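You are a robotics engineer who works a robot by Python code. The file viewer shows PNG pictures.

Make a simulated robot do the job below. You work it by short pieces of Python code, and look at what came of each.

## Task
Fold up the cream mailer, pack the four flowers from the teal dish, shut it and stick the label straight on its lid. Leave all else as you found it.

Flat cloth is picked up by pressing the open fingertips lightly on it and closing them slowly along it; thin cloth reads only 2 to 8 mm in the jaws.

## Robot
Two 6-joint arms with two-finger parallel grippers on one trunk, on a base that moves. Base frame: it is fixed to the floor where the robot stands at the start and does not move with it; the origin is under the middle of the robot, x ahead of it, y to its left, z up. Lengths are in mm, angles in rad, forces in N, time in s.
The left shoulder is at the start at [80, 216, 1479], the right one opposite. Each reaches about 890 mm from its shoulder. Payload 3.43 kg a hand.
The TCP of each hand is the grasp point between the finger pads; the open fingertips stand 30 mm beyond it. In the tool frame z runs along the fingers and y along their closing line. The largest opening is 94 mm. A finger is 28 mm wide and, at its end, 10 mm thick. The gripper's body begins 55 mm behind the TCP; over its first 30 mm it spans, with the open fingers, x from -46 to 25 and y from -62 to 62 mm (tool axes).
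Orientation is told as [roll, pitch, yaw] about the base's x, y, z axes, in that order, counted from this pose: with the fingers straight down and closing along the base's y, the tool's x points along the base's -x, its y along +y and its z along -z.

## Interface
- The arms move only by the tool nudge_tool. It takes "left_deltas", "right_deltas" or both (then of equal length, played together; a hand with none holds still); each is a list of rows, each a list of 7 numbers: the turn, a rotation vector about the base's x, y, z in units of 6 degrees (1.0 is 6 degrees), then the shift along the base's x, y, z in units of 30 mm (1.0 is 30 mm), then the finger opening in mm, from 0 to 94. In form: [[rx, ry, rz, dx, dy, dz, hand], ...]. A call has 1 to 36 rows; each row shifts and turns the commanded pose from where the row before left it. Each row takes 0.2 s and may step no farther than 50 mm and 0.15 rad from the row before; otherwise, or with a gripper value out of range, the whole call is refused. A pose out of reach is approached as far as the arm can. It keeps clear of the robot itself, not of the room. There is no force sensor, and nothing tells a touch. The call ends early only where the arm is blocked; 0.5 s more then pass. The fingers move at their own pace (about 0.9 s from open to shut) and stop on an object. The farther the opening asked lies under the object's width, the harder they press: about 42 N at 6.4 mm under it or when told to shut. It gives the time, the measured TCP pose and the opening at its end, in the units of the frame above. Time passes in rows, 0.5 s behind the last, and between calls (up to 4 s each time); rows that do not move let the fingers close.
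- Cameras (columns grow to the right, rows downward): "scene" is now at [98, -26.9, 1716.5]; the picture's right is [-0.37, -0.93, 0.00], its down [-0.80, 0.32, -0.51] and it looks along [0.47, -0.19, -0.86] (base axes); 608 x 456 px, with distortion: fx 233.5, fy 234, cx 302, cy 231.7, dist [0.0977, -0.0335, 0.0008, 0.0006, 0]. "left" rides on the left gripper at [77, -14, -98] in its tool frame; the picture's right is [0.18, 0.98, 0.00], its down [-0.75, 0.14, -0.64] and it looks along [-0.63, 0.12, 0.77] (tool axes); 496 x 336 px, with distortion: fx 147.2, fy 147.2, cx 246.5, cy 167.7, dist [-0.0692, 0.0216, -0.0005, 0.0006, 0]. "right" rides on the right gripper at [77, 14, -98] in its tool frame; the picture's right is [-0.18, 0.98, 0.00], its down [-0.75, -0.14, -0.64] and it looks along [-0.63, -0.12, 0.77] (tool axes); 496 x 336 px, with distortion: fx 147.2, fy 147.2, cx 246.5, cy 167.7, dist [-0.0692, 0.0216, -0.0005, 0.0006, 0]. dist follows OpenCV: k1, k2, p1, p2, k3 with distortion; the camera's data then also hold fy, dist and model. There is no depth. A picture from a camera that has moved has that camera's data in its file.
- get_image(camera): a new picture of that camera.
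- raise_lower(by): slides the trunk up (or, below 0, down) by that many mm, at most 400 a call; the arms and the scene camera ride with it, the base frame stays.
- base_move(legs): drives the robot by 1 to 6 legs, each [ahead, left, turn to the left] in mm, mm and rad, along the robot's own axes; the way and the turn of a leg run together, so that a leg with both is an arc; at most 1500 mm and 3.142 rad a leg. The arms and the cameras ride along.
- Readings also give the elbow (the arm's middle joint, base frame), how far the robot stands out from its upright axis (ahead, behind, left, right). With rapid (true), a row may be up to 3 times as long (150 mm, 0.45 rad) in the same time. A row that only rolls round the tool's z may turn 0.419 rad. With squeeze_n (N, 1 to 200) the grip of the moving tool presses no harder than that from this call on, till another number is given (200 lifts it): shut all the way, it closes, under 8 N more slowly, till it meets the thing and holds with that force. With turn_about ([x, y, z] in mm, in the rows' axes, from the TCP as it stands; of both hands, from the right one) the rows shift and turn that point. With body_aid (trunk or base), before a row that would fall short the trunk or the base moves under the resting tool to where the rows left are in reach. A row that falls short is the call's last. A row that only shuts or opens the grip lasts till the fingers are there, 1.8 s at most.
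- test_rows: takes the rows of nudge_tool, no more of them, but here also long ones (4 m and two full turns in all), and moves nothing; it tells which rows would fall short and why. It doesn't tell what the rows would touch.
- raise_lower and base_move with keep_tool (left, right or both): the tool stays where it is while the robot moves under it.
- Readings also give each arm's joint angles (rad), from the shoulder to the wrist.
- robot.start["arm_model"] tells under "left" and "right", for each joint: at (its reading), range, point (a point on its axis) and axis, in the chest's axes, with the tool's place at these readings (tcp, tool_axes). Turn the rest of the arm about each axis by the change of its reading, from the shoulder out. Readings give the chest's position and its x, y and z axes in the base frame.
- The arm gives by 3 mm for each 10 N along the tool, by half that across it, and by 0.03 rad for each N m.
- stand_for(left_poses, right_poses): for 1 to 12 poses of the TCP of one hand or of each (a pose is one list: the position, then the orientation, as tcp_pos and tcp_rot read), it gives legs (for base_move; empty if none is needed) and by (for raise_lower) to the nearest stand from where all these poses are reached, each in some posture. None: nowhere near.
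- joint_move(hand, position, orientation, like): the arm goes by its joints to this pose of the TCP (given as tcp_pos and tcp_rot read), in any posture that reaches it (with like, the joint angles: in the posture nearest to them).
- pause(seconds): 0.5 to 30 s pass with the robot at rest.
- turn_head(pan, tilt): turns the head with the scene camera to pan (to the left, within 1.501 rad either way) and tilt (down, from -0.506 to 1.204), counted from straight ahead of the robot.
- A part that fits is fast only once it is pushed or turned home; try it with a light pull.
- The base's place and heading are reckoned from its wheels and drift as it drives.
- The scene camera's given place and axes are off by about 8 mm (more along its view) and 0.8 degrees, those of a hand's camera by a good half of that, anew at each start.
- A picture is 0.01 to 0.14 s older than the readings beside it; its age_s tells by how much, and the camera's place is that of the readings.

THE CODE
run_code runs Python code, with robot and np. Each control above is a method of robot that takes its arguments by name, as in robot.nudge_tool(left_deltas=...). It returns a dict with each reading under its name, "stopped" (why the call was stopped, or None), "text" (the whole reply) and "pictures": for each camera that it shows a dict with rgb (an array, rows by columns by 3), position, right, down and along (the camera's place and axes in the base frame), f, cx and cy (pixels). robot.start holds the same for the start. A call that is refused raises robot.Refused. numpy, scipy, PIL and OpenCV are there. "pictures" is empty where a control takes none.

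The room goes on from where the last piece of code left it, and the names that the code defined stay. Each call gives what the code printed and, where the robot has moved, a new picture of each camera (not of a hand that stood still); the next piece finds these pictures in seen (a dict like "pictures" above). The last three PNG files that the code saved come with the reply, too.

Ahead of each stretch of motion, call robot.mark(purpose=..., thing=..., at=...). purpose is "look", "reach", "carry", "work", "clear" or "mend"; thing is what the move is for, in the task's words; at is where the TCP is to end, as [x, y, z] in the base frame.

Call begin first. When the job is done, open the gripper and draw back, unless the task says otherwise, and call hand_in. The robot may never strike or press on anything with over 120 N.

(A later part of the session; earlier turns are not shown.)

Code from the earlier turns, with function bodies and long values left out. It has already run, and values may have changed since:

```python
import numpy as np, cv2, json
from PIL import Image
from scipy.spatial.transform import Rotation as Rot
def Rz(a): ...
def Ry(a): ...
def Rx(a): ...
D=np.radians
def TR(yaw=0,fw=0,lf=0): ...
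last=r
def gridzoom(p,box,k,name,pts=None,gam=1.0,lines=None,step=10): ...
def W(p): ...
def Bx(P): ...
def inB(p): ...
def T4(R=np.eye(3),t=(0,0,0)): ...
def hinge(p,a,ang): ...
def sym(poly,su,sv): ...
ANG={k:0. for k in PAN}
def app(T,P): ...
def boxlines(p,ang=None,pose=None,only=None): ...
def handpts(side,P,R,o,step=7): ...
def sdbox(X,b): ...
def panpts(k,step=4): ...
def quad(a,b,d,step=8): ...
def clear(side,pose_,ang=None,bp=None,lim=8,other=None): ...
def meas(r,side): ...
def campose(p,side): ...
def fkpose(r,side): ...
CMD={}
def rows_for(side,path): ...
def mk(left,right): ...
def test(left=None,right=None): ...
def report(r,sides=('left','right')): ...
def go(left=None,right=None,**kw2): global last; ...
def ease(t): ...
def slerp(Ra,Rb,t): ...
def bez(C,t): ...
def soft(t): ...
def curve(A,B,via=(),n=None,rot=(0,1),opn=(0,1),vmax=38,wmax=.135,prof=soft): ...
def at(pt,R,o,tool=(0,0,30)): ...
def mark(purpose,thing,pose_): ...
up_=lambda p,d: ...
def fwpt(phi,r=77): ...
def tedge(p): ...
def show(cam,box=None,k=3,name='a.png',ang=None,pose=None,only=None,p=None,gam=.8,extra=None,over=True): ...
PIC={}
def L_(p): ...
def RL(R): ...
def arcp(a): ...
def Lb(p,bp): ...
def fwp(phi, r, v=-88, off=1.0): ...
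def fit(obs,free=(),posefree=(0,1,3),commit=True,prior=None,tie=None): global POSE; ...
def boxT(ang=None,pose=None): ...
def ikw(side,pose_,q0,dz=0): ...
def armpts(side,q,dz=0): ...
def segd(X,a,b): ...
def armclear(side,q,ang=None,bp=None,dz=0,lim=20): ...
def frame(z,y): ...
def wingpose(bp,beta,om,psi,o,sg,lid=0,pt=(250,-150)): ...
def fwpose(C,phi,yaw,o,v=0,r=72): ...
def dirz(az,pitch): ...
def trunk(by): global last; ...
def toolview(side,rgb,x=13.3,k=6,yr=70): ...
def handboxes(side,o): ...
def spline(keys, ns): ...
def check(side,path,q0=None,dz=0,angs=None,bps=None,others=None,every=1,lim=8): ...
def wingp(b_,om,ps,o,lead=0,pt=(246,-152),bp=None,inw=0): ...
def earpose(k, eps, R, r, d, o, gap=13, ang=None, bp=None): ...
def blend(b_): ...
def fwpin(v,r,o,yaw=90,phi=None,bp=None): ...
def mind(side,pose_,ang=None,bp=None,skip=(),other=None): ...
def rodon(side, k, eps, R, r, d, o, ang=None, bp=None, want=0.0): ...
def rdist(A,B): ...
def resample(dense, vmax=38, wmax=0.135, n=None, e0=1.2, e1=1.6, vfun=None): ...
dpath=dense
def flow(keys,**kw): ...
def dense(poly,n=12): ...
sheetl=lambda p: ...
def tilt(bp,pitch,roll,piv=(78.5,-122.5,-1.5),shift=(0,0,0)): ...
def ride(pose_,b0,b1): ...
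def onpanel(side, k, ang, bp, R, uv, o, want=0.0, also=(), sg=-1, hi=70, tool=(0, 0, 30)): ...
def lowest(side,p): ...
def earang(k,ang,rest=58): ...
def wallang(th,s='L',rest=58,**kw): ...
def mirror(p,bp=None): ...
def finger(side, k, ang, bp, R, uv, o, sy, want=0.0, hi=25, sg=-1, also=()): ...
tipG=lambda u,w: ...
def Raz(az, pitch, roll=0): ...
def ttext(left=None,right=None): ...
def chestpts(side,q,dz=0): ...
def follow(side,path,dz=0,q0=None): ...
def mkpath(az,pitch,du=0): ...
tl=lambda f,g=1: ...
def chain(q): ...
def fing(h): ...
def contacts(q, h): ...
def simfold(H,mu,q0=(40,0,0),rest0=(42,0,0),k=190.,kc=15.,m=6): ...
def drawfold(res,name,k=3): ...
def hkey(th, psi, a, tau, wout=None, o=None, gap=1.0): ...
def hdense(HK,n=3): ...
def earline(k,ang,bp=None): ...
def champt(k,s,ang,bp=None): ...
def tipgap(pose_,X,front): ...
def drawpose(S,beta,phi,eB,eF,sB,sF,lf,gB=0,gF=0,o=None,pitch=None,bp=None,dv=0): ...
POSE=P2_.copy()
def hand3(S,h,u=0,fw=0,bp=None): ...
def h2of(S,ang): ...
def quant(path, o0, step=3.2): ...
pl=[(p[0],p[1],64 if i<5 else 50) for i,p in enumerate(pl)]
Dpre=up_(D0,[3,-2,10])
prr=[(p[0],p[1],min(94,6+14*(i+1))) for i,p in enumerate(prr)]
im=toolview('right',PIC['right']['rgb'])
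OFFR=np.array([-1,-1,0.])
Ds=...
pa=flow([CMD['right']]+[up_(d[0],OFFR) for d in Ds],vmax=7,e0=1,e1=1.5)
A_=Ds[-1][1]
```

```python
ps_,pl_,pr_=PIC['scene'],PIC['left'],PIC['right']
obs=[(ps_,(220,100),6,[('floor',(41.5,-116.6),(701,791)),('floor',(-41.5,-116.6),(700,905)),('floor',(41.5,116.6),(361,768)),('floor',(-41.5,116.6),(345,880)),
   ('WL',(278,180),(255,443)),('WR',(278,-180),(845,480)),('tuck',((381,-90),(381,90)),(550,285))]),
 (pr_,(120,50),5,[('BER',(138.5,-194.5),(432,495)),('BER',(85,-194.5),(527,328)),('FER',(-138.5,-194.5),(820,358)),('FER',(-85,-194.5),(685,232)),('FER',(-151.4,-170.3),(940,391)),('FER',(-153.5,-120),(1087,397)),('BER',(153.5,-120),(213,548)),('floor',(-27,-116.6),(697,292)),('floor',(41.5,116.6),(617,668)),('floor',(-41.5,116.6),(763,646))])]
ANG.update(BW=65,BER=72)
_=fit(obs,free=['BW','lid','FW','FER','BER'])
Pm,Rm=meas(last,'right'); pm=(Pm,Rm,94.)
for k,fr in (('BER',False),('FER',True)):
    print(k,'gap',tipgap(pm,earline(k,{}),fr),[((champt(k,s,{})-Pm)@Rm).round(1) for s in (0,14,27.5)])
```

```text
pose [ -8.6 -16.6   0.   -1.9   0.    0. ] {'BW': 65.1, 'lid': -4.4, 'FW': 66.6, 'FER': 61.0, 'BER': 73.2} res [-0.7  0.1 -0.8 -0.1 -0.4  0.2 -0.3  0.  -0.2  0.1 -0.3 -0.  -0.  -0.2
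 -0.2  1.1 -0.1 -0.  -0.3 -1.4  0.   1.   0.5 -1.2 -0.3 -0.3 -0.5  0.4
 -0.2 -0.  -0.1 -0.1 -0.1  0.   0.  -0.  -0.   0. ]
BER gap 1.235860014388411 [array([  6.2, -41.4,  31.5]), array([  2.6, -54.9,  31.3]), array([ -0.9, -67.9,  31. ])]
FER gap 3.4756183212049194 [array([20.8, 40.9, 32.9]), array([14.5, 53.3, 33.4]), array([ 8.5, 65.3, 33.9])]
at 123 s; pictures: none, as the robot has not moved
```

```python
def drawpose2(S,beta,phi,eB,eF,sB,sF,lf,gB=0,gF=0,xB=0,xF=0,bp=None):
    sg=1 if S=='L' else -1; a={'BW':beta,'FW':phi,'BE'+S:eB,'FE'+S:eF}
    B=champt('BE'+S,sB,a,bp); F=champt('FE'+S,sF,a,bp); XB=earline('BE'+S,a,bp); XF=earline('FE'+S,a,bp)
    Rb=RL(Rx(D(-sg*lf))); 
    def mkp(x):
        R0_=Rb@Ry(D(x[1]))@TR(-90*sg); B_=B-R0_[:,0]*xB; F_=F-R0_[:,0]*xF; d=(B_-F_)@R0_
        sy=np.sign(R0_[0,1]); R=R0_@Rz(-np.arctan(d[0]/d[1])); ey=R[:,1]*sy; oo=min(94,(B_-F_)@ey-9)
        return at(B_-ey*(oo/2+4.5)+R[:,2]*x[0],R,oo)
    x=np.zeros(2)
    for _ in range(10):
        x[0]+=tipgap(mkp(x),XB,False)-gB
        f=tipgap(mkp(x),XF,True)-gF; x[1]-=np.degrees(f/(mkp(x)[2]+10))*.9
    p=mkp(x); return p,a,(round(tipgap(p,XB,False),1),round(tipgap(p,XF,True),1),round(float(x[1]),1))
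DK=[drawpose2('R',*a,**k) for a,k in [((66,67,73.5,61,11,12,18),dict(gB=-1,gF=-.5,xB=3,xF=6)),((72,72,81,73,11,12,18),dict(gB=-1.2,gF=-1.2,xB=3,xF=5)),((80,80,88,86,10.5,11,17),dict(gB=-1.4,gF=-1.4,xB=3,xF=4)),((87.5,87.5,92,92,10,10,15),dict(gB=-1.5,gF=-1.5,xB=3,xF=3))]]
print(CMD['right'][0])
for p,a,g in DK: print(p[0].round(1),round(p[2],1),g,np.degrees(Rot.from_matrix(p[1]@CMD['right'][1].T).as_rotvec()).round(1),clear('right',p,a,lim=15))
HK=[(-142,78,20,50),hkey(45,4,58,25,o=50),hkey(58,14,56,31,o=50),hkey(72,30,54,38,o=50),hkey(80,52,52,42,o=54),hkey(85,76,50,40,o=62),hkey(89,96,48,32),hkey(90,116,47,22),hkey(90,136,47,13),hkey(90,156,48,6),hkey(90,172,50,1)]
res=simfold(hdense(HK[:6],4),.7,q0=(35,0,0),rest0=(37,0,0),m=10)
for q,l,h in res[3::4]: print('  ',np.round(h),q.round(0),'F',[(i,round(float(v),1)) for i,v in enumerate(l) if v>.02])
drawfold(res[1::2],'f.png')
```

```text
[ -14.56608966 -163.07973834  115.17735624]
[ -15.4 -166.6  112.8] 92.9 (-1.0, -0.5, 1.1) [ 0.1 -2.6  4.8] {'FER': ('f+', -0.4), 'BER': ('f-', -0.8)}
[ -14.2 -156.9  110.7] 70.0 (-1.2, -1.2, 1.3) [ 0.1 -2.1  3.9] {'FER': ('f+', -0.9), 'BER': ('f-', -0.7)}
[ -13.  -146.1  105.2] 42.8 (-1.4, -1.4, 0.7) [-1.  -1.6  0.6] {'FER': ('f+', -0.6), 'BER': ('f-', -0.7)}
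[ -12.8 -140.1   98.3] 22.4 (-1.5, -1.5, -0.0) [-3.1 -1.8 -0.7] {'FER': ('f+', -0.6), 'BER': ('f-', -0.6)}
   [-107.  100.   25.   50.] [45.  4.  4.] F [(18, 0.2)]
   [-71. 121.  31.  50.] [55. 11. 10.] F [(3, 0.4)]
   [-22. 129.  38.  50.] [68. 21. 18.] F [(3, 0.7)]
   [ 15. 117.  42.  54.] [74. 33. 29.] F [(3, 1.0)]
   [ 44. 101.  40.  62.] [87. 38. 34.] F [(1, 1.4), (23, 1.3)]
at 123 s; pictures: f.png
```

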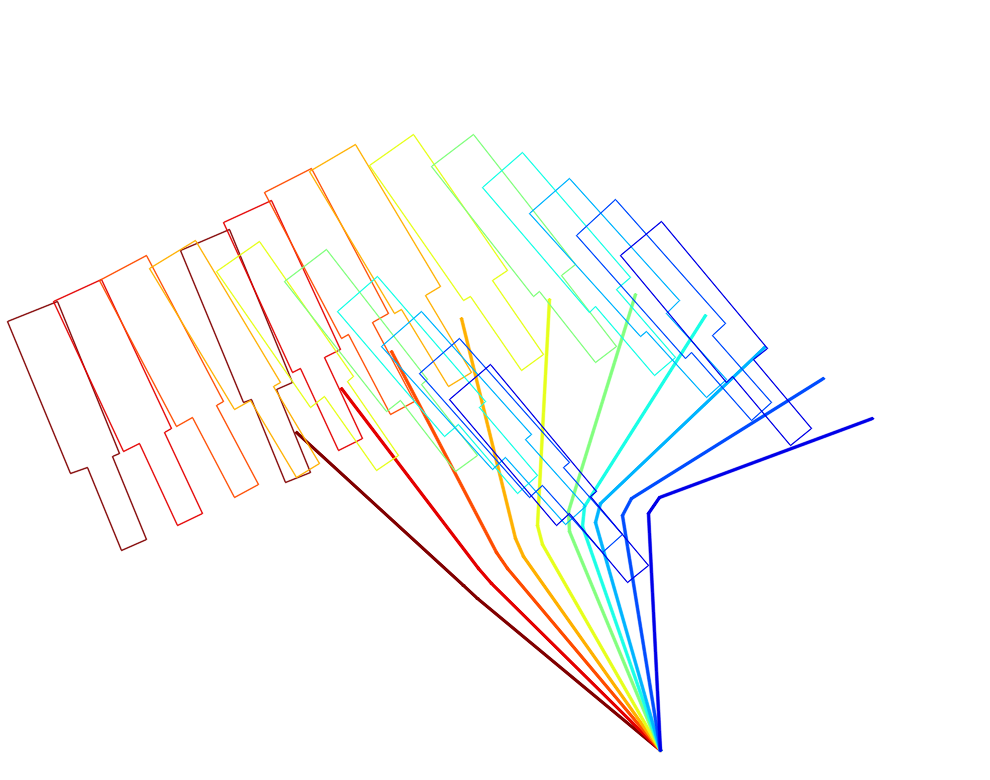

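```python
HK=[(-142,78,20,50),hkey(45,4,58,25,o=50),hkey(58,14,56,31,o=50),hkey(72,30,54,38,o=62),hkey(77,43,53,41,o=62)]
Hd=hdense(HK,12); dl=[hand3('L',h) for h in Hd]; dl[0]=tuple(CMD['left'])
pl=resample(dl,n=13,e0=1,e1=5,vmax=20)
pl=quant(pl,50)
ks=[up_(d[0],OFFR) for d in DK]; ks[0]=(ks[0][0],ks[0][1],94.)
prr=curve(CMD['right'],ks[0],n=2)+resample(dpath(ks),n=11,e0=.8,e1=1.2,vmax=3)
prr=quant(prr,94)
print([round(p[2],1) for p in prr],[round(p[2],1) for p in pl]); print([p[0].round(0) for p in prr])
check('left',pl,every=3,others=prr,lim=6,angs={'OL':-20}); test(pl,prr)
```

```text
[94, 94, 89.6, 82.2, 74.6, 67.2, 60.5, 53.4, 46.2, 39.0, 32.0, 32.0, 22.4] [50, 50, 50, 50, 50, 50, 54.1, 54.1, 62.0, 62.0, 62.0, 62.0, 62.0]
[array([ -15., -165.,  114.]), array([ -16., -168.,  113.]), array([ -16., -166.,  112.]), array([ -16., -163.,  112.]), array([ -15., -160.,  111.]), array([ -15., -157.,  110.]), array([ -15., -154.,  109.]), array([ -14., -151.,  108.]), array([ -14., -148.,  106.]), array([ -14., -146.,  104.]), array([ -14., -144.,  102.]), array([ -14., -142.,   99.]), array([ -14., -141.,   98.])]
l 0 [  1. 275. 101.] o50 q [ 0.2   0.33  1.36  0.35 -1.81 -0.3 ]  dq0.02 
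l 3 [ -0. 237. 123.] o50 q [ 0.16  0.31  1.43  0.47 -1.87 -0.22]  dq0.04 
l 6 [ -1. 196. 135.] o54 q [ 0.12  0.29  1.45  0.59 -1.87 -0.15]  dq0.04 
l 9 [ -3. 159. 131.] o62 q [ 0.08  0.28  1.43  0.69 -1.83 -0.11]  dq0.02 
l 12 [ -3. 147. 125.] o62 q [ 0.06  0.27  1.41  0.72 -1.8  -0.1 ]  dq0.00 
left_deltas 13 rows, max step 14.5 mm 0.042 rad
right_deltas 13 rows, max step 3.1 mm 0.047 rad
every row is in reach
at 123 s; pictures: scene
```

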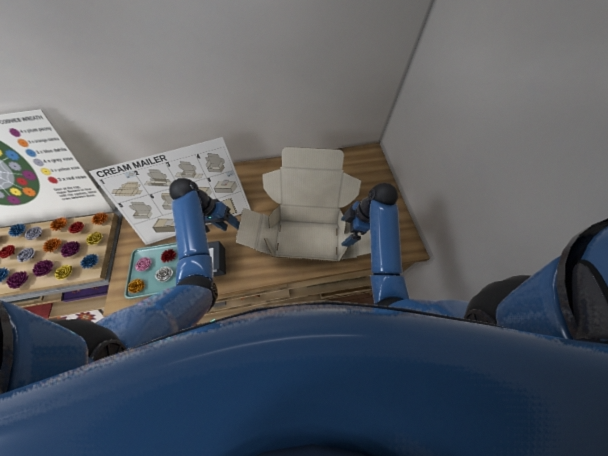

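```python
prr[-2]=(prr[-2][0],prr[-2][1],26.5)
mark('work','cream mailer: front and back upright, left wall up',pl[-1])
r=go(pl,prr)
A_=dict(DK[-1][1],OL=72,SL=27,IL=24,FEL=86,BEL=86)
show('scene',(220,100,420,280),6,'s.png',ang=A_); show('left',(0,0,496,260),3,'l.png',ang=A_); show('right',(120,50,400,200),5,'r.png',ang=A_)
```

```text
left: cmd [ -3.1 147.5 125.5] meas-cmd [-1.8 -1.9  0.8] fk-cmd [-1.8  0.   1.5] rot [-0.  -0.1  0.2] open 62.2 (cmd 62) q [ 0.06  0.26  1.43  0.72 -1.8  -0.1 ]
right: cmd [ -13.8 -141.1   98.3] meas-cmd [0.3 0.  2.8] fk-cmd [1.2 1.2 3.3] rot [-0.2 -0.4 -0. ] open 22.0 (cmd 22) q [ 0.03  0.04  1.76  0.26 -1.75 -1.38]
t 126.4 stopped None chest [279.2, -288.1, 1423.7]
at 126 s; pictures: scene, right, left, s.png, l.png, r.png
```

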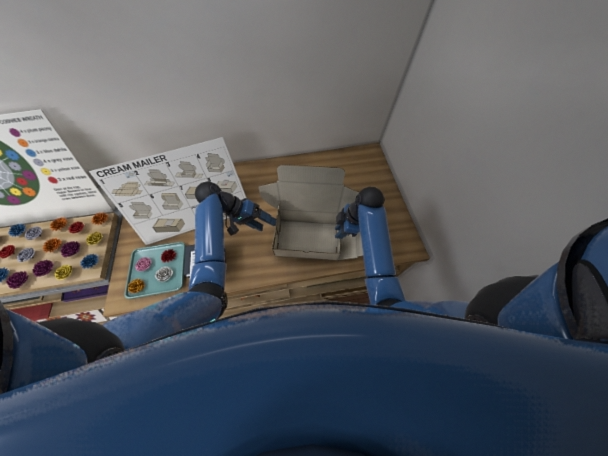

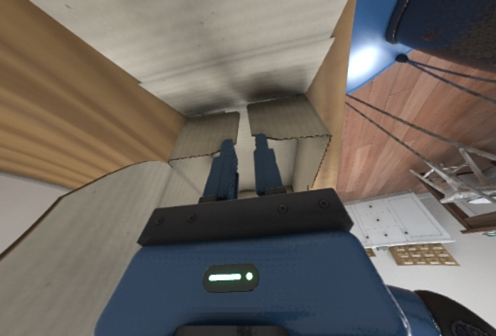

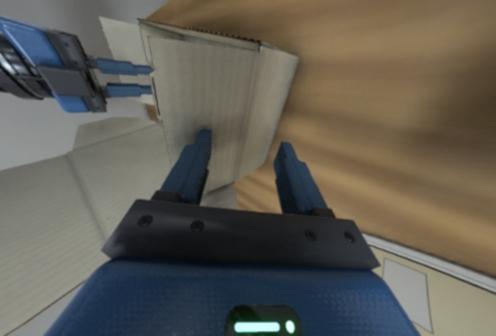

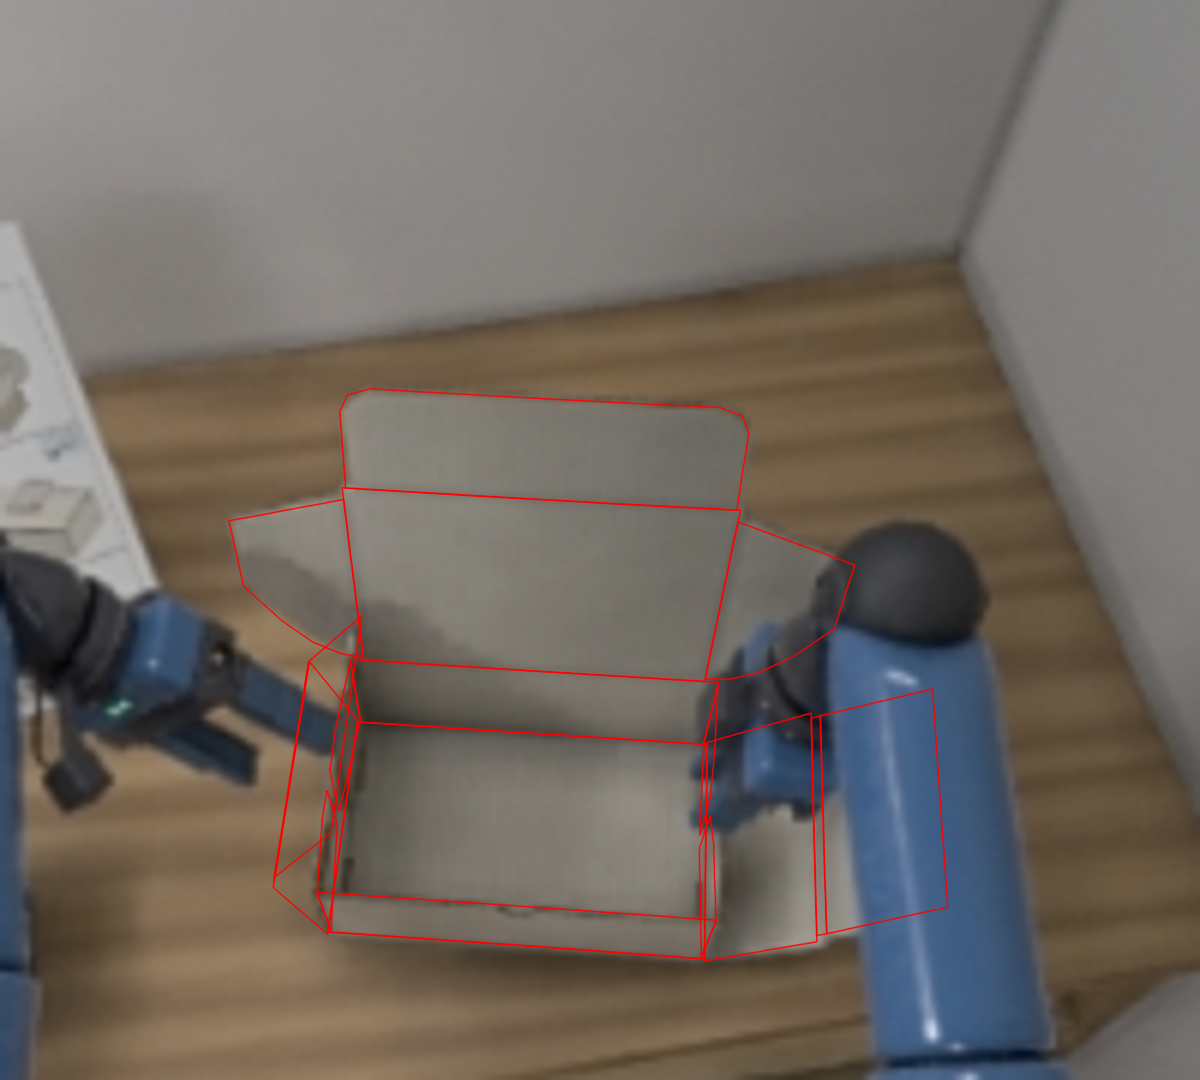

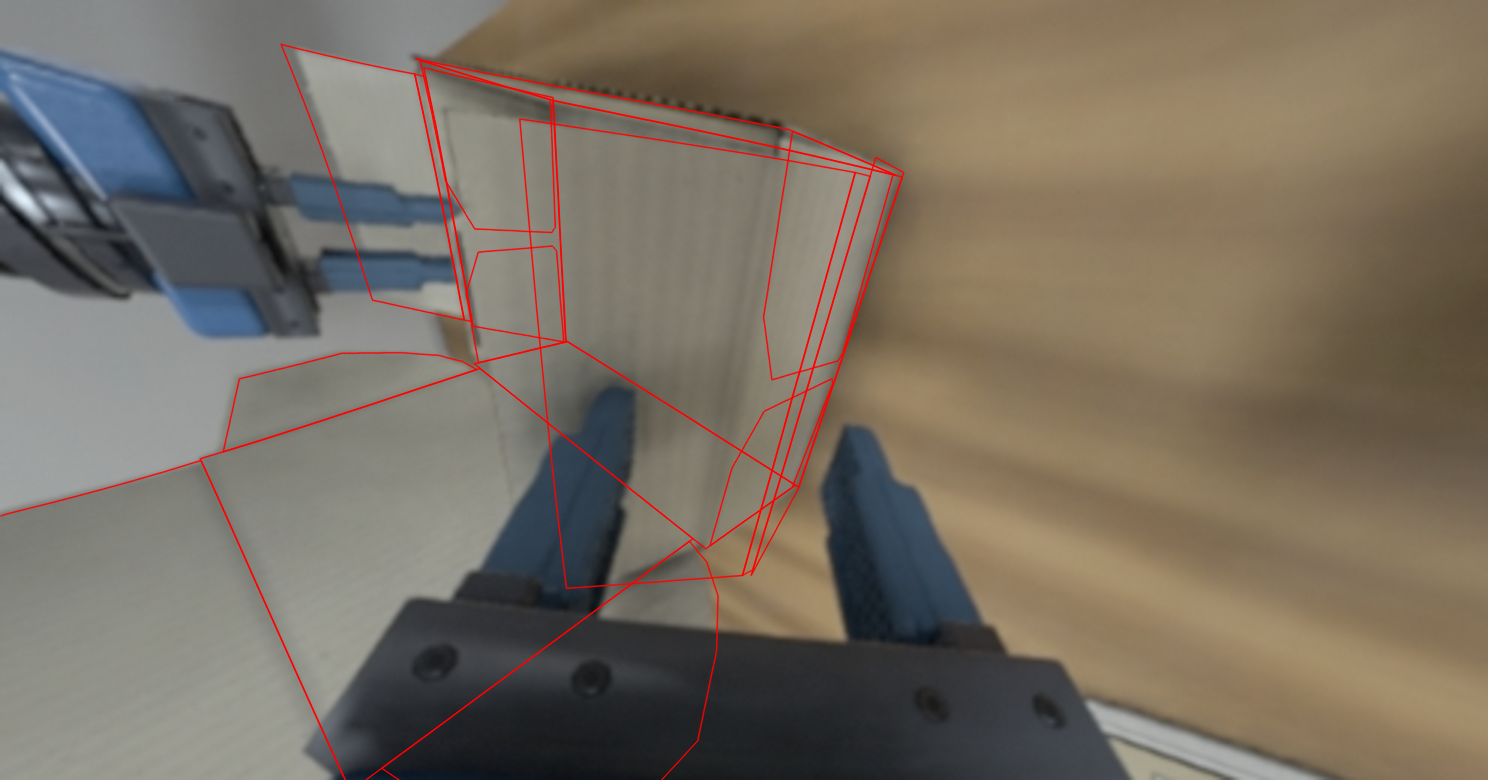

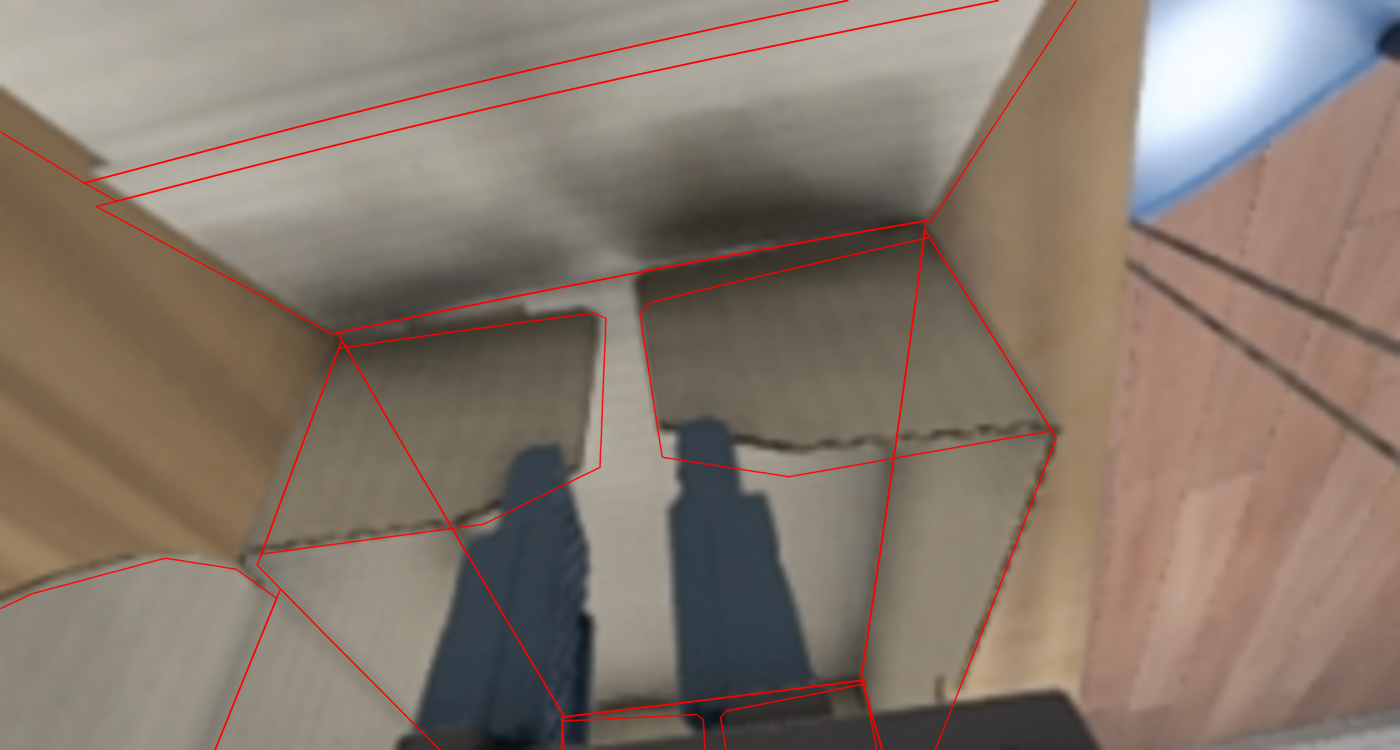

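```python
gridzoom(PIC['left'],(120,5,320,215),6,'l.png',gam=.8)
gridzoom(PIC['scene'],(255,195,355,270),13,'s.png',gam=.8)
```

```text
at 126 s; pictures: l.png, s.png
```

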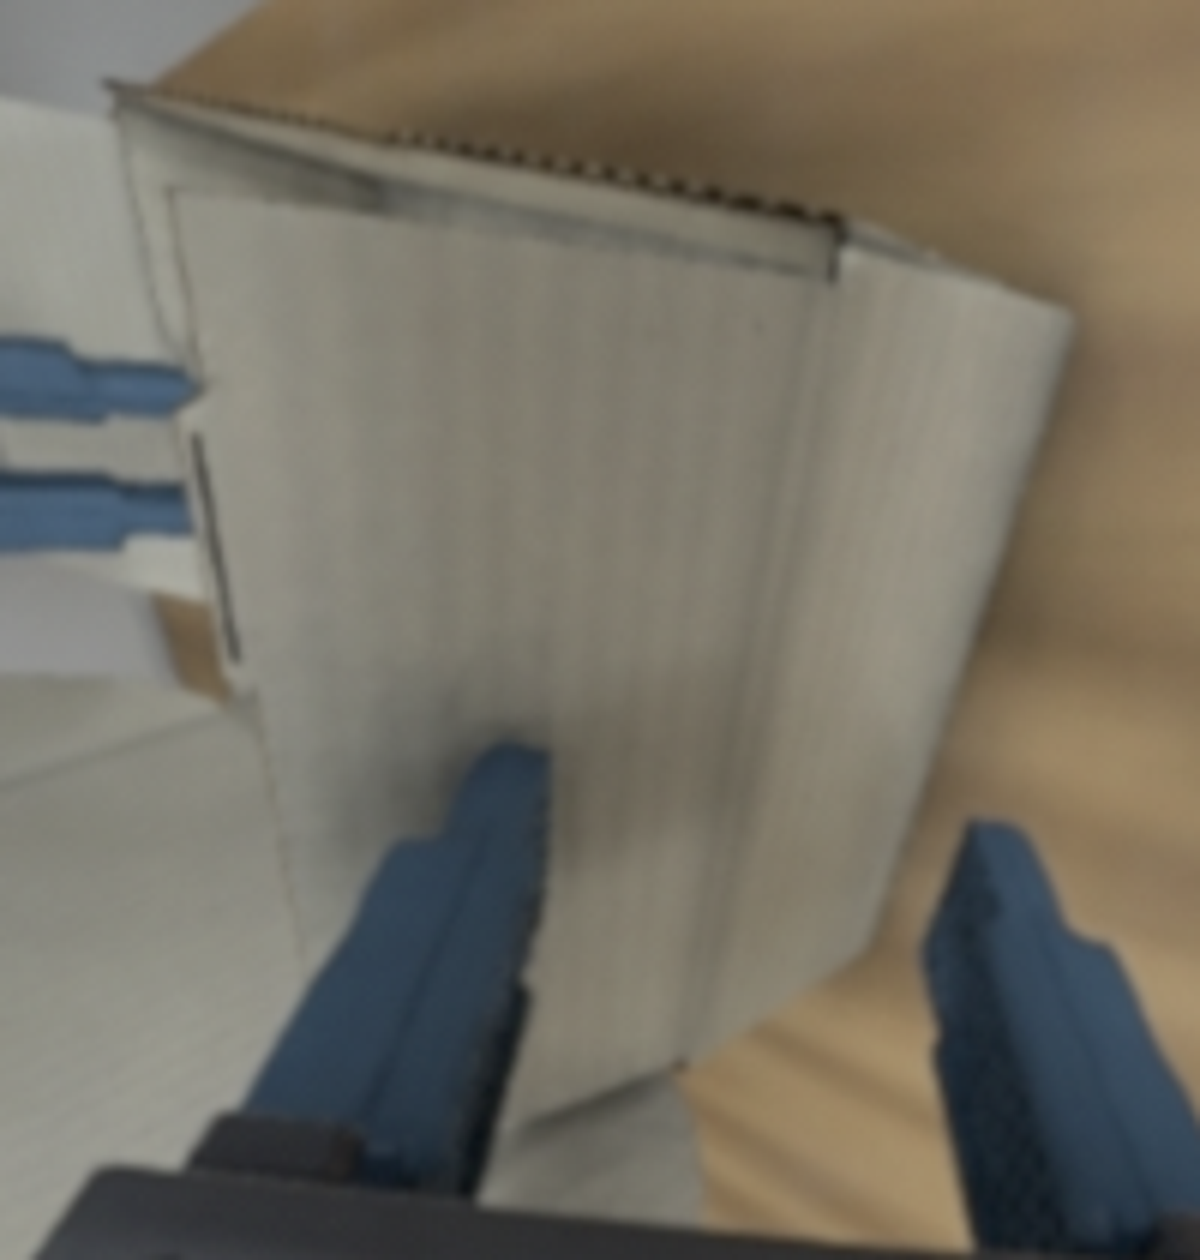

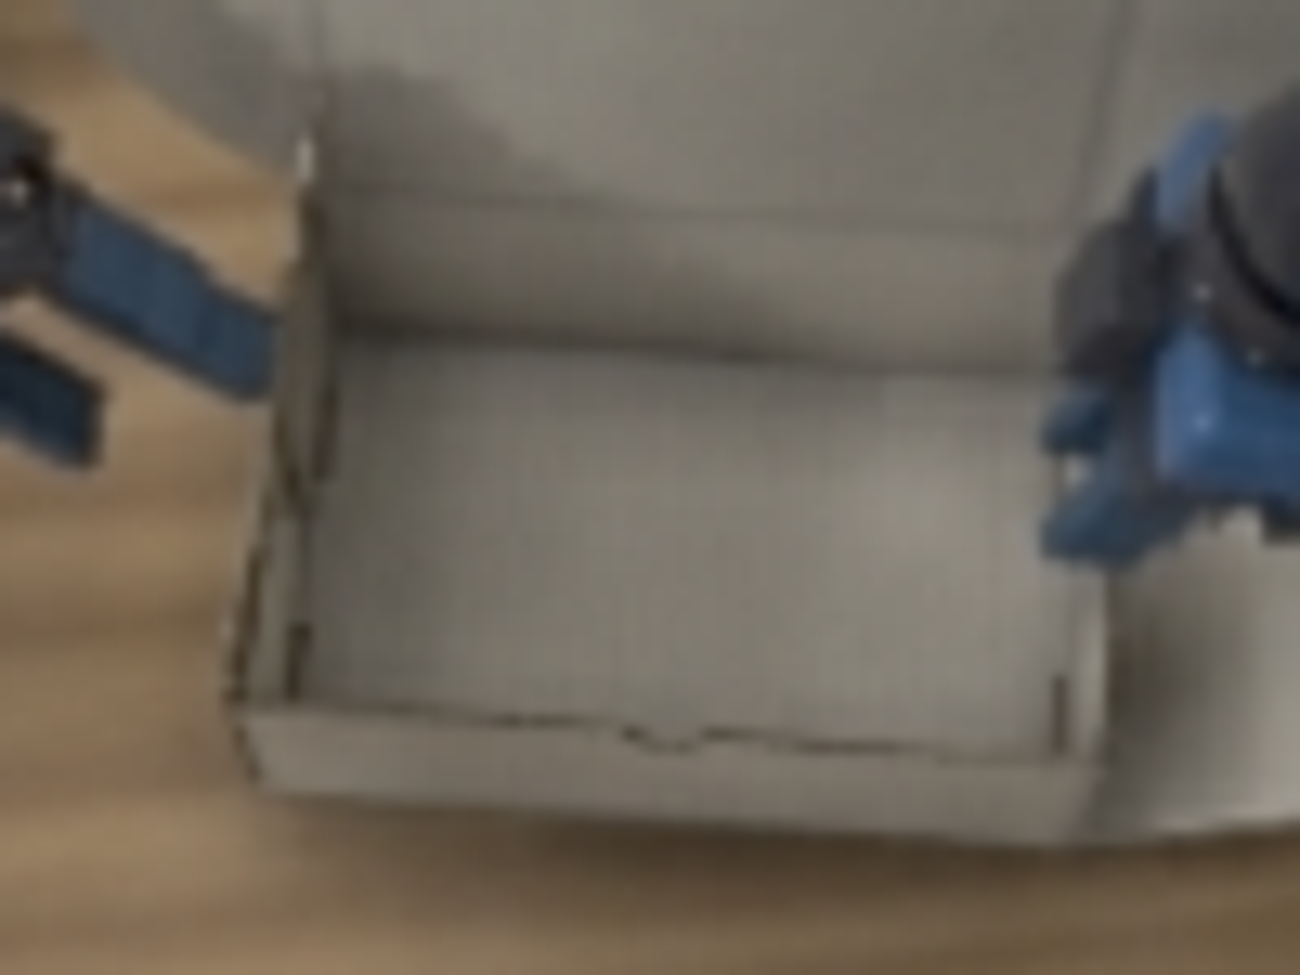

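```python
ps_,pl_,pr_=PIC['scene'],PIC['left'],PIC['right']
ANG.update(BW=86,FW=87,BER=91,FER=85,OL=88,SL=18,IL=18,FEL=89,BEL=89,OR=36)
obs=[(ps_,(220,100),6,[('floor',(41.5,116.6),(360,768)),('WL',(278,180),(229,519)),('tuck',((381,-90),(381,90)),(550,400))]),
 (ps_,(255,195),13,[('FW',(-155.5,120),(236,706)),('FW',(-155.5,-120),(1103,766)),('floor',((-78.5,-120,-1.5),(-78.5,120,-1.5)),(650,820)),('floor',((78.5,-120),(78.5,120)),(650,350)),('BW',((156.5,-111),(156.5,111)),(700,212))]),
 (pl_,(120,5),6,[('OL',(-80,122.5,-1.5),(1072,313)),('OL',(80,122.5,-1.5),(870,950)),('OL',(-80,201.5,-1.5),(850,245)),('OL',(80,201.5,-1.5),(700,1065)),('IL',(-72.6,283.5,-1.5),(172,190)),('IL',((-72.6,283.5,-1.5),(72.6,283.5,-1.5)),(290,900)),('FW',(-155.5,120),(838,222)),('FW',(-155.5,-120),(112,90))]),
 (pr_,(120,50),5,[('BER',(138.5,-194.5),(583,466)),('BER',(85,-194.5),(598,314)),('FER',(-138.5,-194.5),(660,426)),('FER',(-85,-194.5),(638,282)),('FER',(-151.4,-170.3),(795,446)),('FER',(-153.5,-120),(1055,429)),('BER',(153.5,-120),(243,556))])]
_=fit(obs,free=['BW','lid','FW','FER','BER','OL','SL'],tie={'IL':'SL'}); ANG['IL']=ANG['SL']
Pm,Rm=meas(last,'right'); pm=(Pm,Rm,22.)
for k,fr in (('BER',False),('FER',True)):
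    print(k,'gap',tipgap(pm,earline(k,{}),fr),[((champt(k,s,{})-Pm)@Rm).round(1) for s in (0,14,27.5)],'top',earline(k,{})[:,2].max().round(1))
print(clear('left',(*meas(last,'left'),62),lim=12))
show('left',(120,5,320,215),6,'l.png',p=pl_); show('right',(120,50,400,200),5,'r.png',p=pr_)
```

```text
pose [ -8.1 -18.5   0.   -2.    0.    0. ] {'BW': 85.6, 'lid': -1.1, 'FW': 87.1, 'FER': 86.8, 'BER': 91.5, 'OL': 90.6, 'SL': 19.4, 'IL': 19.4} res [ 0.3  0.1  0.5 -0.   0.1  0.  -0.5 -0.  -0.4 -0.7 -0.1 -0.4  2.   0.7
  0.6 -0.3  0.2  0.8 -1.3  0.5 -0.2 -2.5  0.8  1.5 -0.2 -1.  -1.4  0.2
  0.   0.4 -0.2 -0.9 -0.1 -1.3 -0.3 -1.2  1.1  0.  -1.7 -0.3 -1.6 -0.
  0.   0.   0.   0.   0.   0. ]
BER gap 0.7182586122210779 [array([ 5.4, -9.8, 35.4]), array([  4.3, -22.7,  29.9]), array([  3.2, -35. ,  24.7])] top 76.6
FER gap -0.9329804192478903 [array([11.7,  6.4, 35.5]), array([ 9.5, 19. , 29.9]), array([ 7.3, 31.1, 24.4])] top 75.4
{}
at 126 s; pictures: l.png, r.png
```

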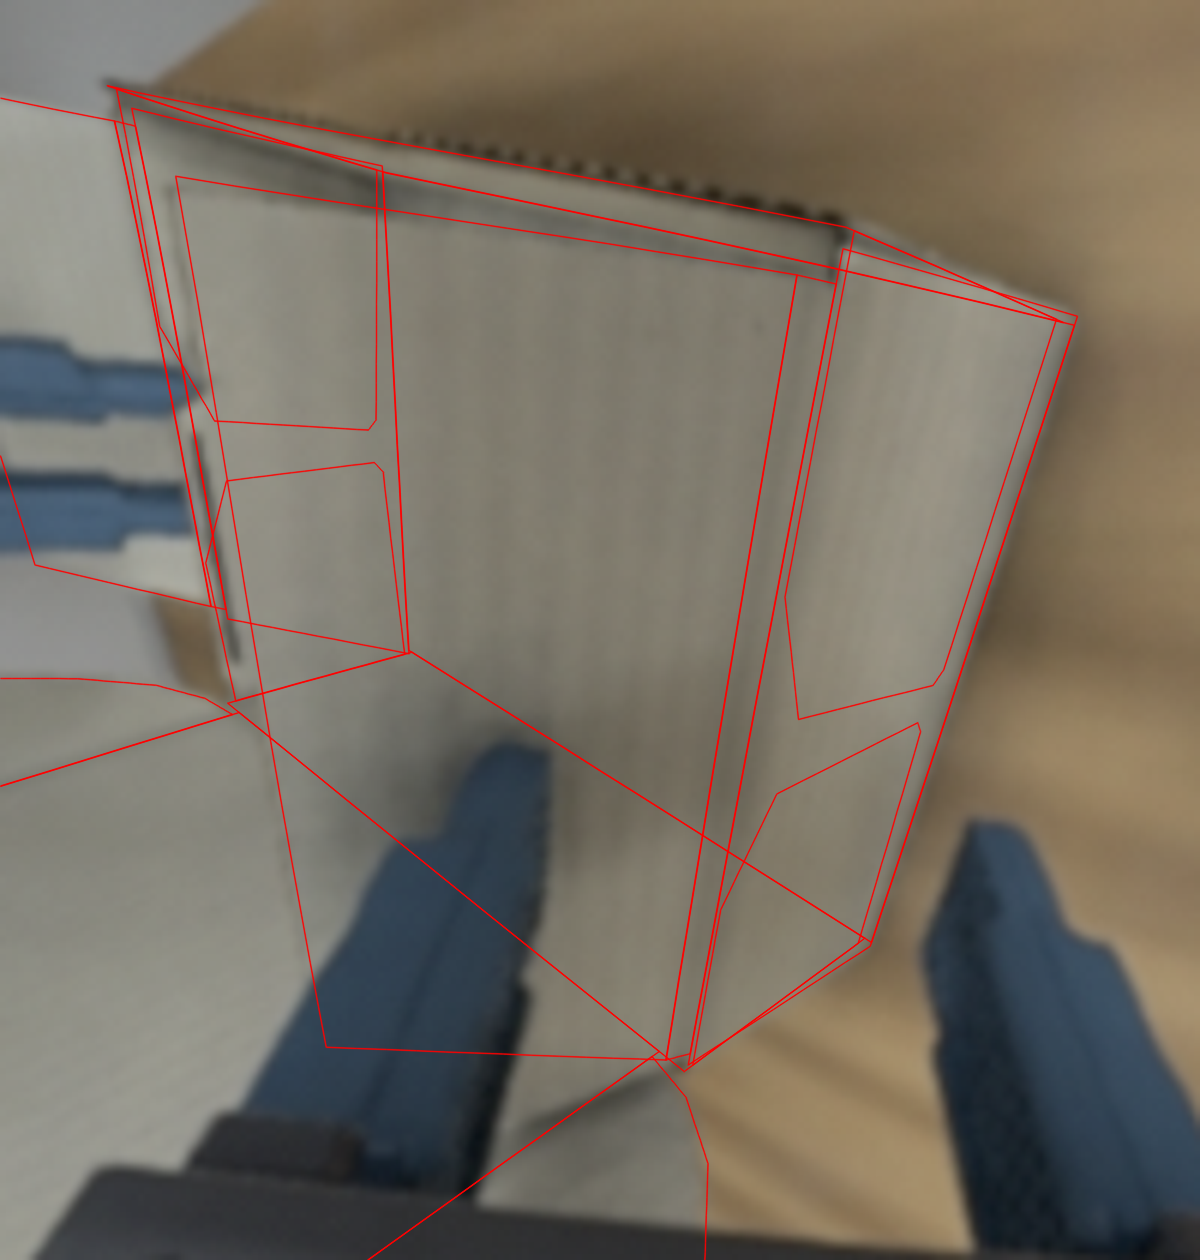

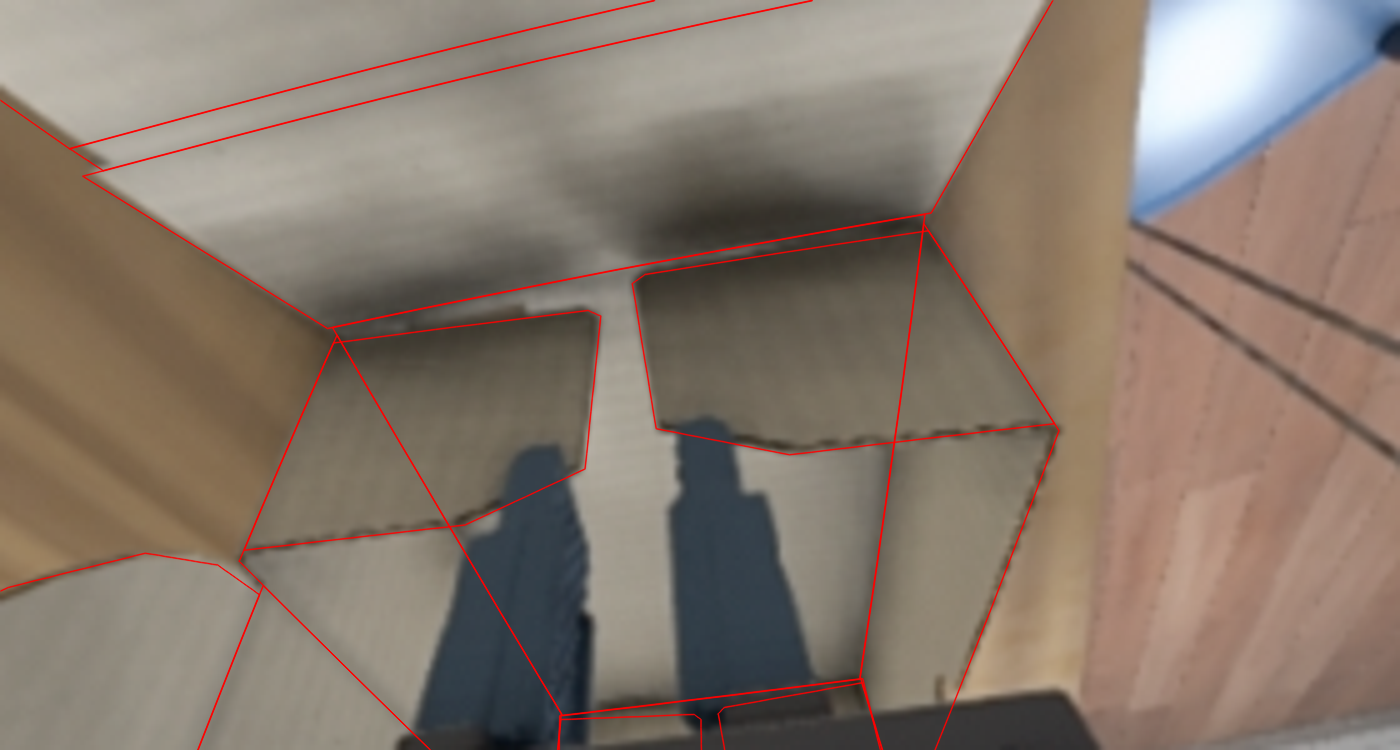

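```python
ANG.update(OL=90,SL=4,IL=4)
show('scene',(255,195,355,270),13,'s.png',p=ps_,only=['OL','SL','IL','FW','floor']); show('left',(120,5,320,215),6,'l.png',p=pl_,only=['OL','SL','IL','FW','floor'])
def toh(S,pose_,bp=None):
    sg=1 if S=='L' else -1; T=np.linalg.inv(boxT({},bp)['floor']); P,R,o=pose_; c=app(T,P+30*R[:,2]); z=T[:3,:3]@R[:,2]; tau=np.arctan2(-sg*z[1],-z[2])
    m=np.array([123.1-sg*c[1],c[2]+.75])+o/2*np.array([np.cos(tau),np.sin(tau)]); return np.array([m[0],m[1],np.degrees(tau),o]),c[0]
print(toh('L',CMD['left']),toh('L',(*meas(last,'left'),62)))
print(clear('left',(*meas(last,'left'),62),lim=12))
```

```text
(array([  0.17569044, 123.89865124,  40.99999478,  62.        ]), np.float64(-0.6628956117241298)) (array([  2.1329568 , 124.73294163,  41.02334021,  62.        ]), np.float64(-2.325411501758696))
{'IL': ('f-', -0.6)}
at 126 s; pictures: s.png, l.png
```

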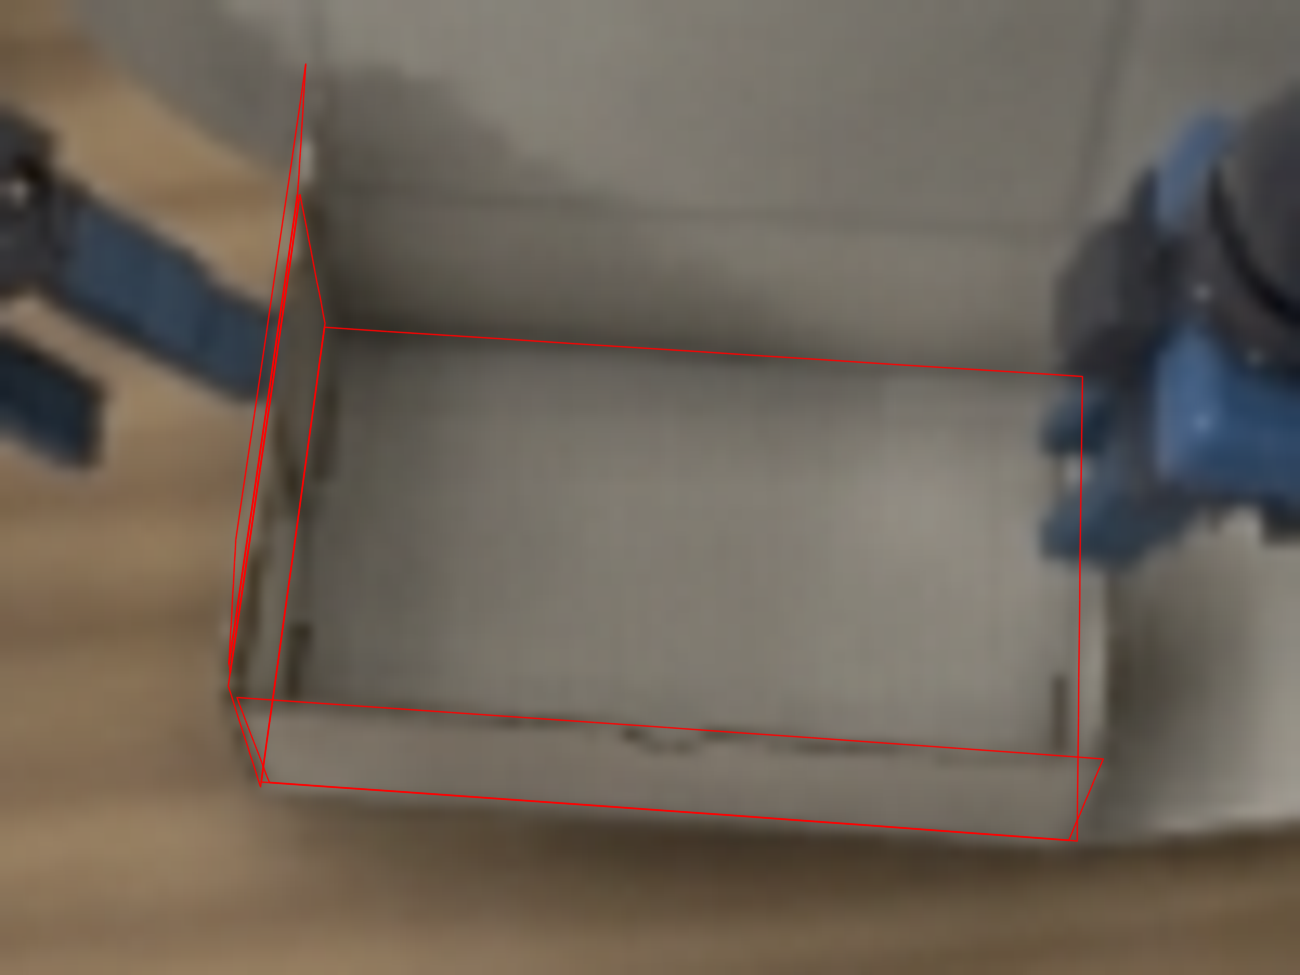

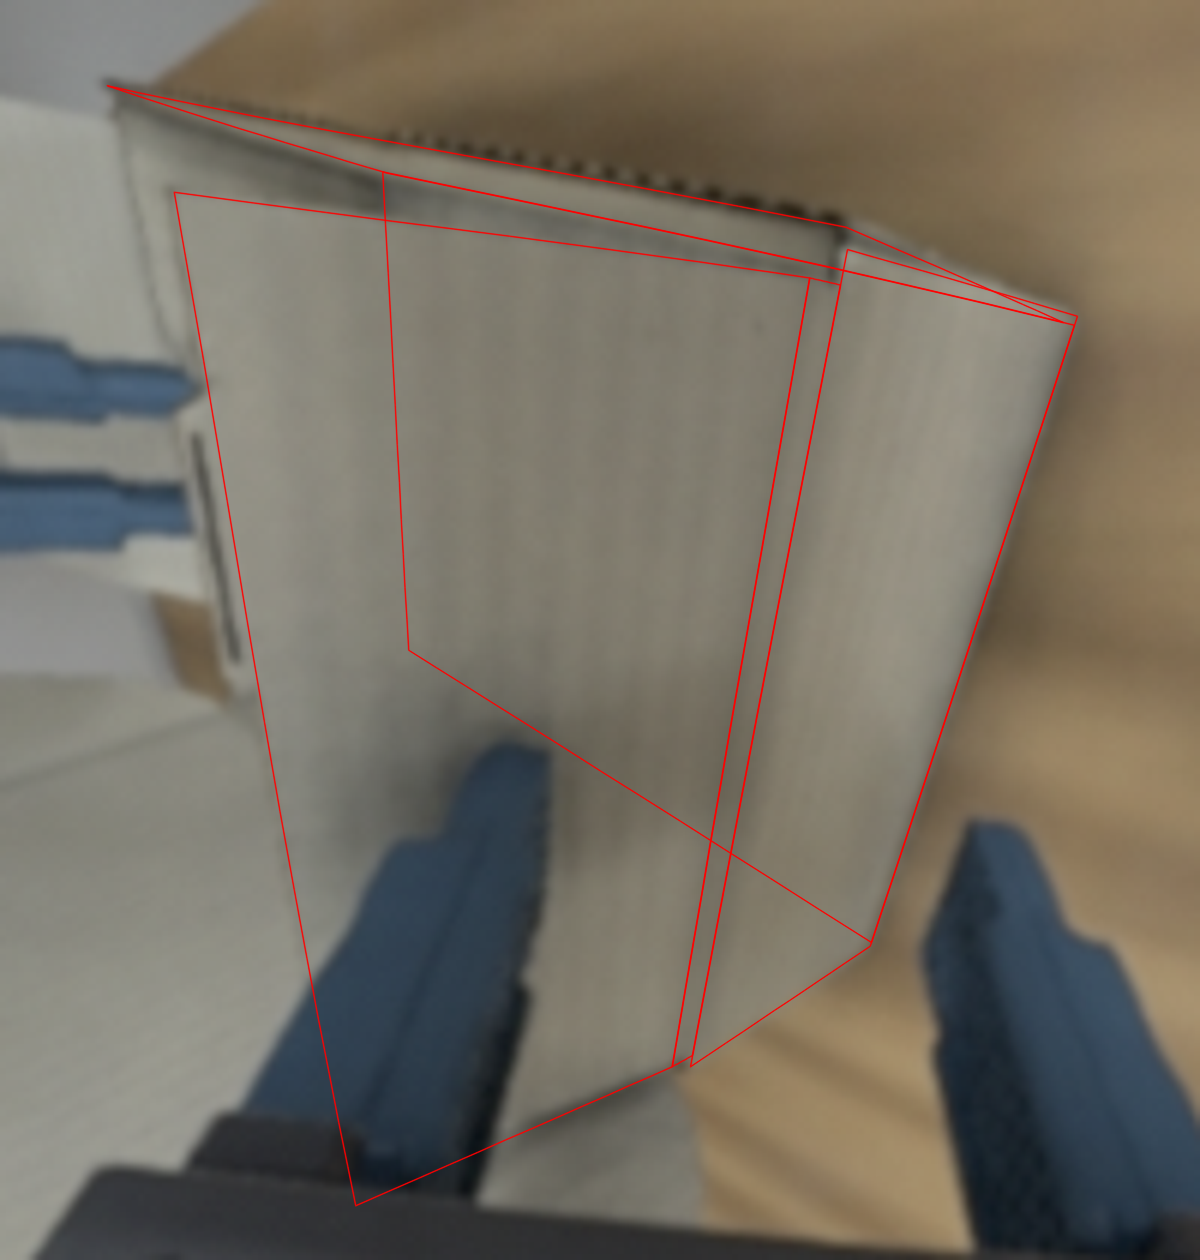

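```python
ANG.update(SL=5,IL=5)
h0,_=toh('L',CMD['left'])
HK=[h0,hkey(90,36,45,42,o=62),hkey(90,66,45,40,o=66),hkey(90,88,46,34,gap=2),hkey(90,104,46,27,gap=1)]
print(np.array(HK).round(1))
OFFL=np.array([1,1,-.5])
dl=[up_(hand3('L',h),OFFL*min(1,i/12)) for i,h in enumerate(hdense(HK,12))]; dl[0]=tuple(CMD['left'])
pl=resample(dl,n=11,e0=1,e1=1.5,vmax=8,wmax=.05); pl=quant(pl,62); print([round(p[2],1) for p in pl])
Rd=up_(CMD['right'],[1,-3,-1.2]); prr=curve(CMD['right'],Rd,n=3)
check('left',pl,every=3,others=Rd,lim=6,angs={'OL':-20}); print(ttext(pl,prr))
```

```text
[[  0.2 123.9  41.   62. ]
 [ 21.  116.2  42.   62. ]
 [ 44.2 103.7  40.   66. ]
 [ 50.5  86.3  34.   64.5]
 [ 50.   72.8  27.   58.4]]
[62, 62, 62, 62, 62, 66.0, 66.0, 66.0, 62.4, 62.4, 58.4]
l 0 [ -2. 144. 124.] o62 q [ 0.06  0.27  1.4   0.72 -1.79 -0.1 ]  dq0.03 
l 3 [ -2. 120. 113.] o62 q [ 0.01  0.26  1.37  0.73 -1.73 -0.09]  dq0.02 
l 6 [ -3. 101.  97.] o66 q [-0.07  0.25  1.37  0.65 -1.67 -0.05]  dq0.05 
l 9 [-3. 96. 86.] o62 q [-0.14  0.24  1.4   0.49 -1.65  0.01]  dq0.05 
l 10 [-3. 95. 85.] o58 q [-0.15  0.24  1.41  0.47 -1.65  0.02]  dq0.02 FEL:f+=5 BEL:f+=5
every row is in reach
at 126 s; pictures: scene
```

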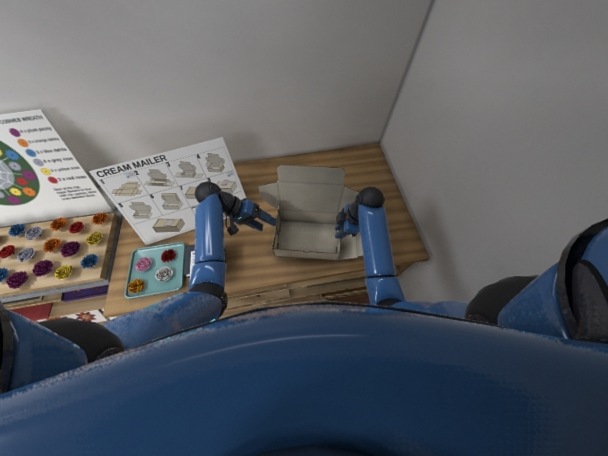

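```python
pl=[(p[0],p[1],62 if i<len(pl)-1 else 58.4) for i,p in enumerate(pl)]
mark('work','cream mailer: fold the left inner wall over the ears',pl[-1])
r=go(pl,prr)
A_=dict(SL=52,IL=52,BW=87,FW=87)
show('scene',(235,170,375,275),9,'s.png',ang=A_,only=['OL','SL','IL','FW','BW','floor']); show('left',(90,0,370,215),5,'l.png',ang=A_,only=['OL','SL','IL','FW','BW','floor']); show('right',(120,50,400,220),5,'r.png',ang=A_)
```

```text
left: cmd [-3.3 95.2 85.1] meas-cmd [-0.9 -1.6  1.3] fk-cmd [-1.2 -1.4  1. ] rot [-0.3 -0.1  0. ] open 58.6 (cmd 58) q [-0.15  0.23  1.42  0.48 -1.65  0.02]
right: cmd [ -12.8 -144.1   97.1] meas-cmd [ 1.8 -0.4  3.6] fk-cmd [ 0.4 -0.6  3.5] rot [-0.1 -0.4 -0. ] open 21.9 (cmd 22) q [ 0.04  0.04  1.75  0.26 -1.75 -1.39]
t 128.9 stopped None chest [279.2, -289.9, 1423.9]
at 129 s; pictures: scene, left, s.png, l.png, r.png
```

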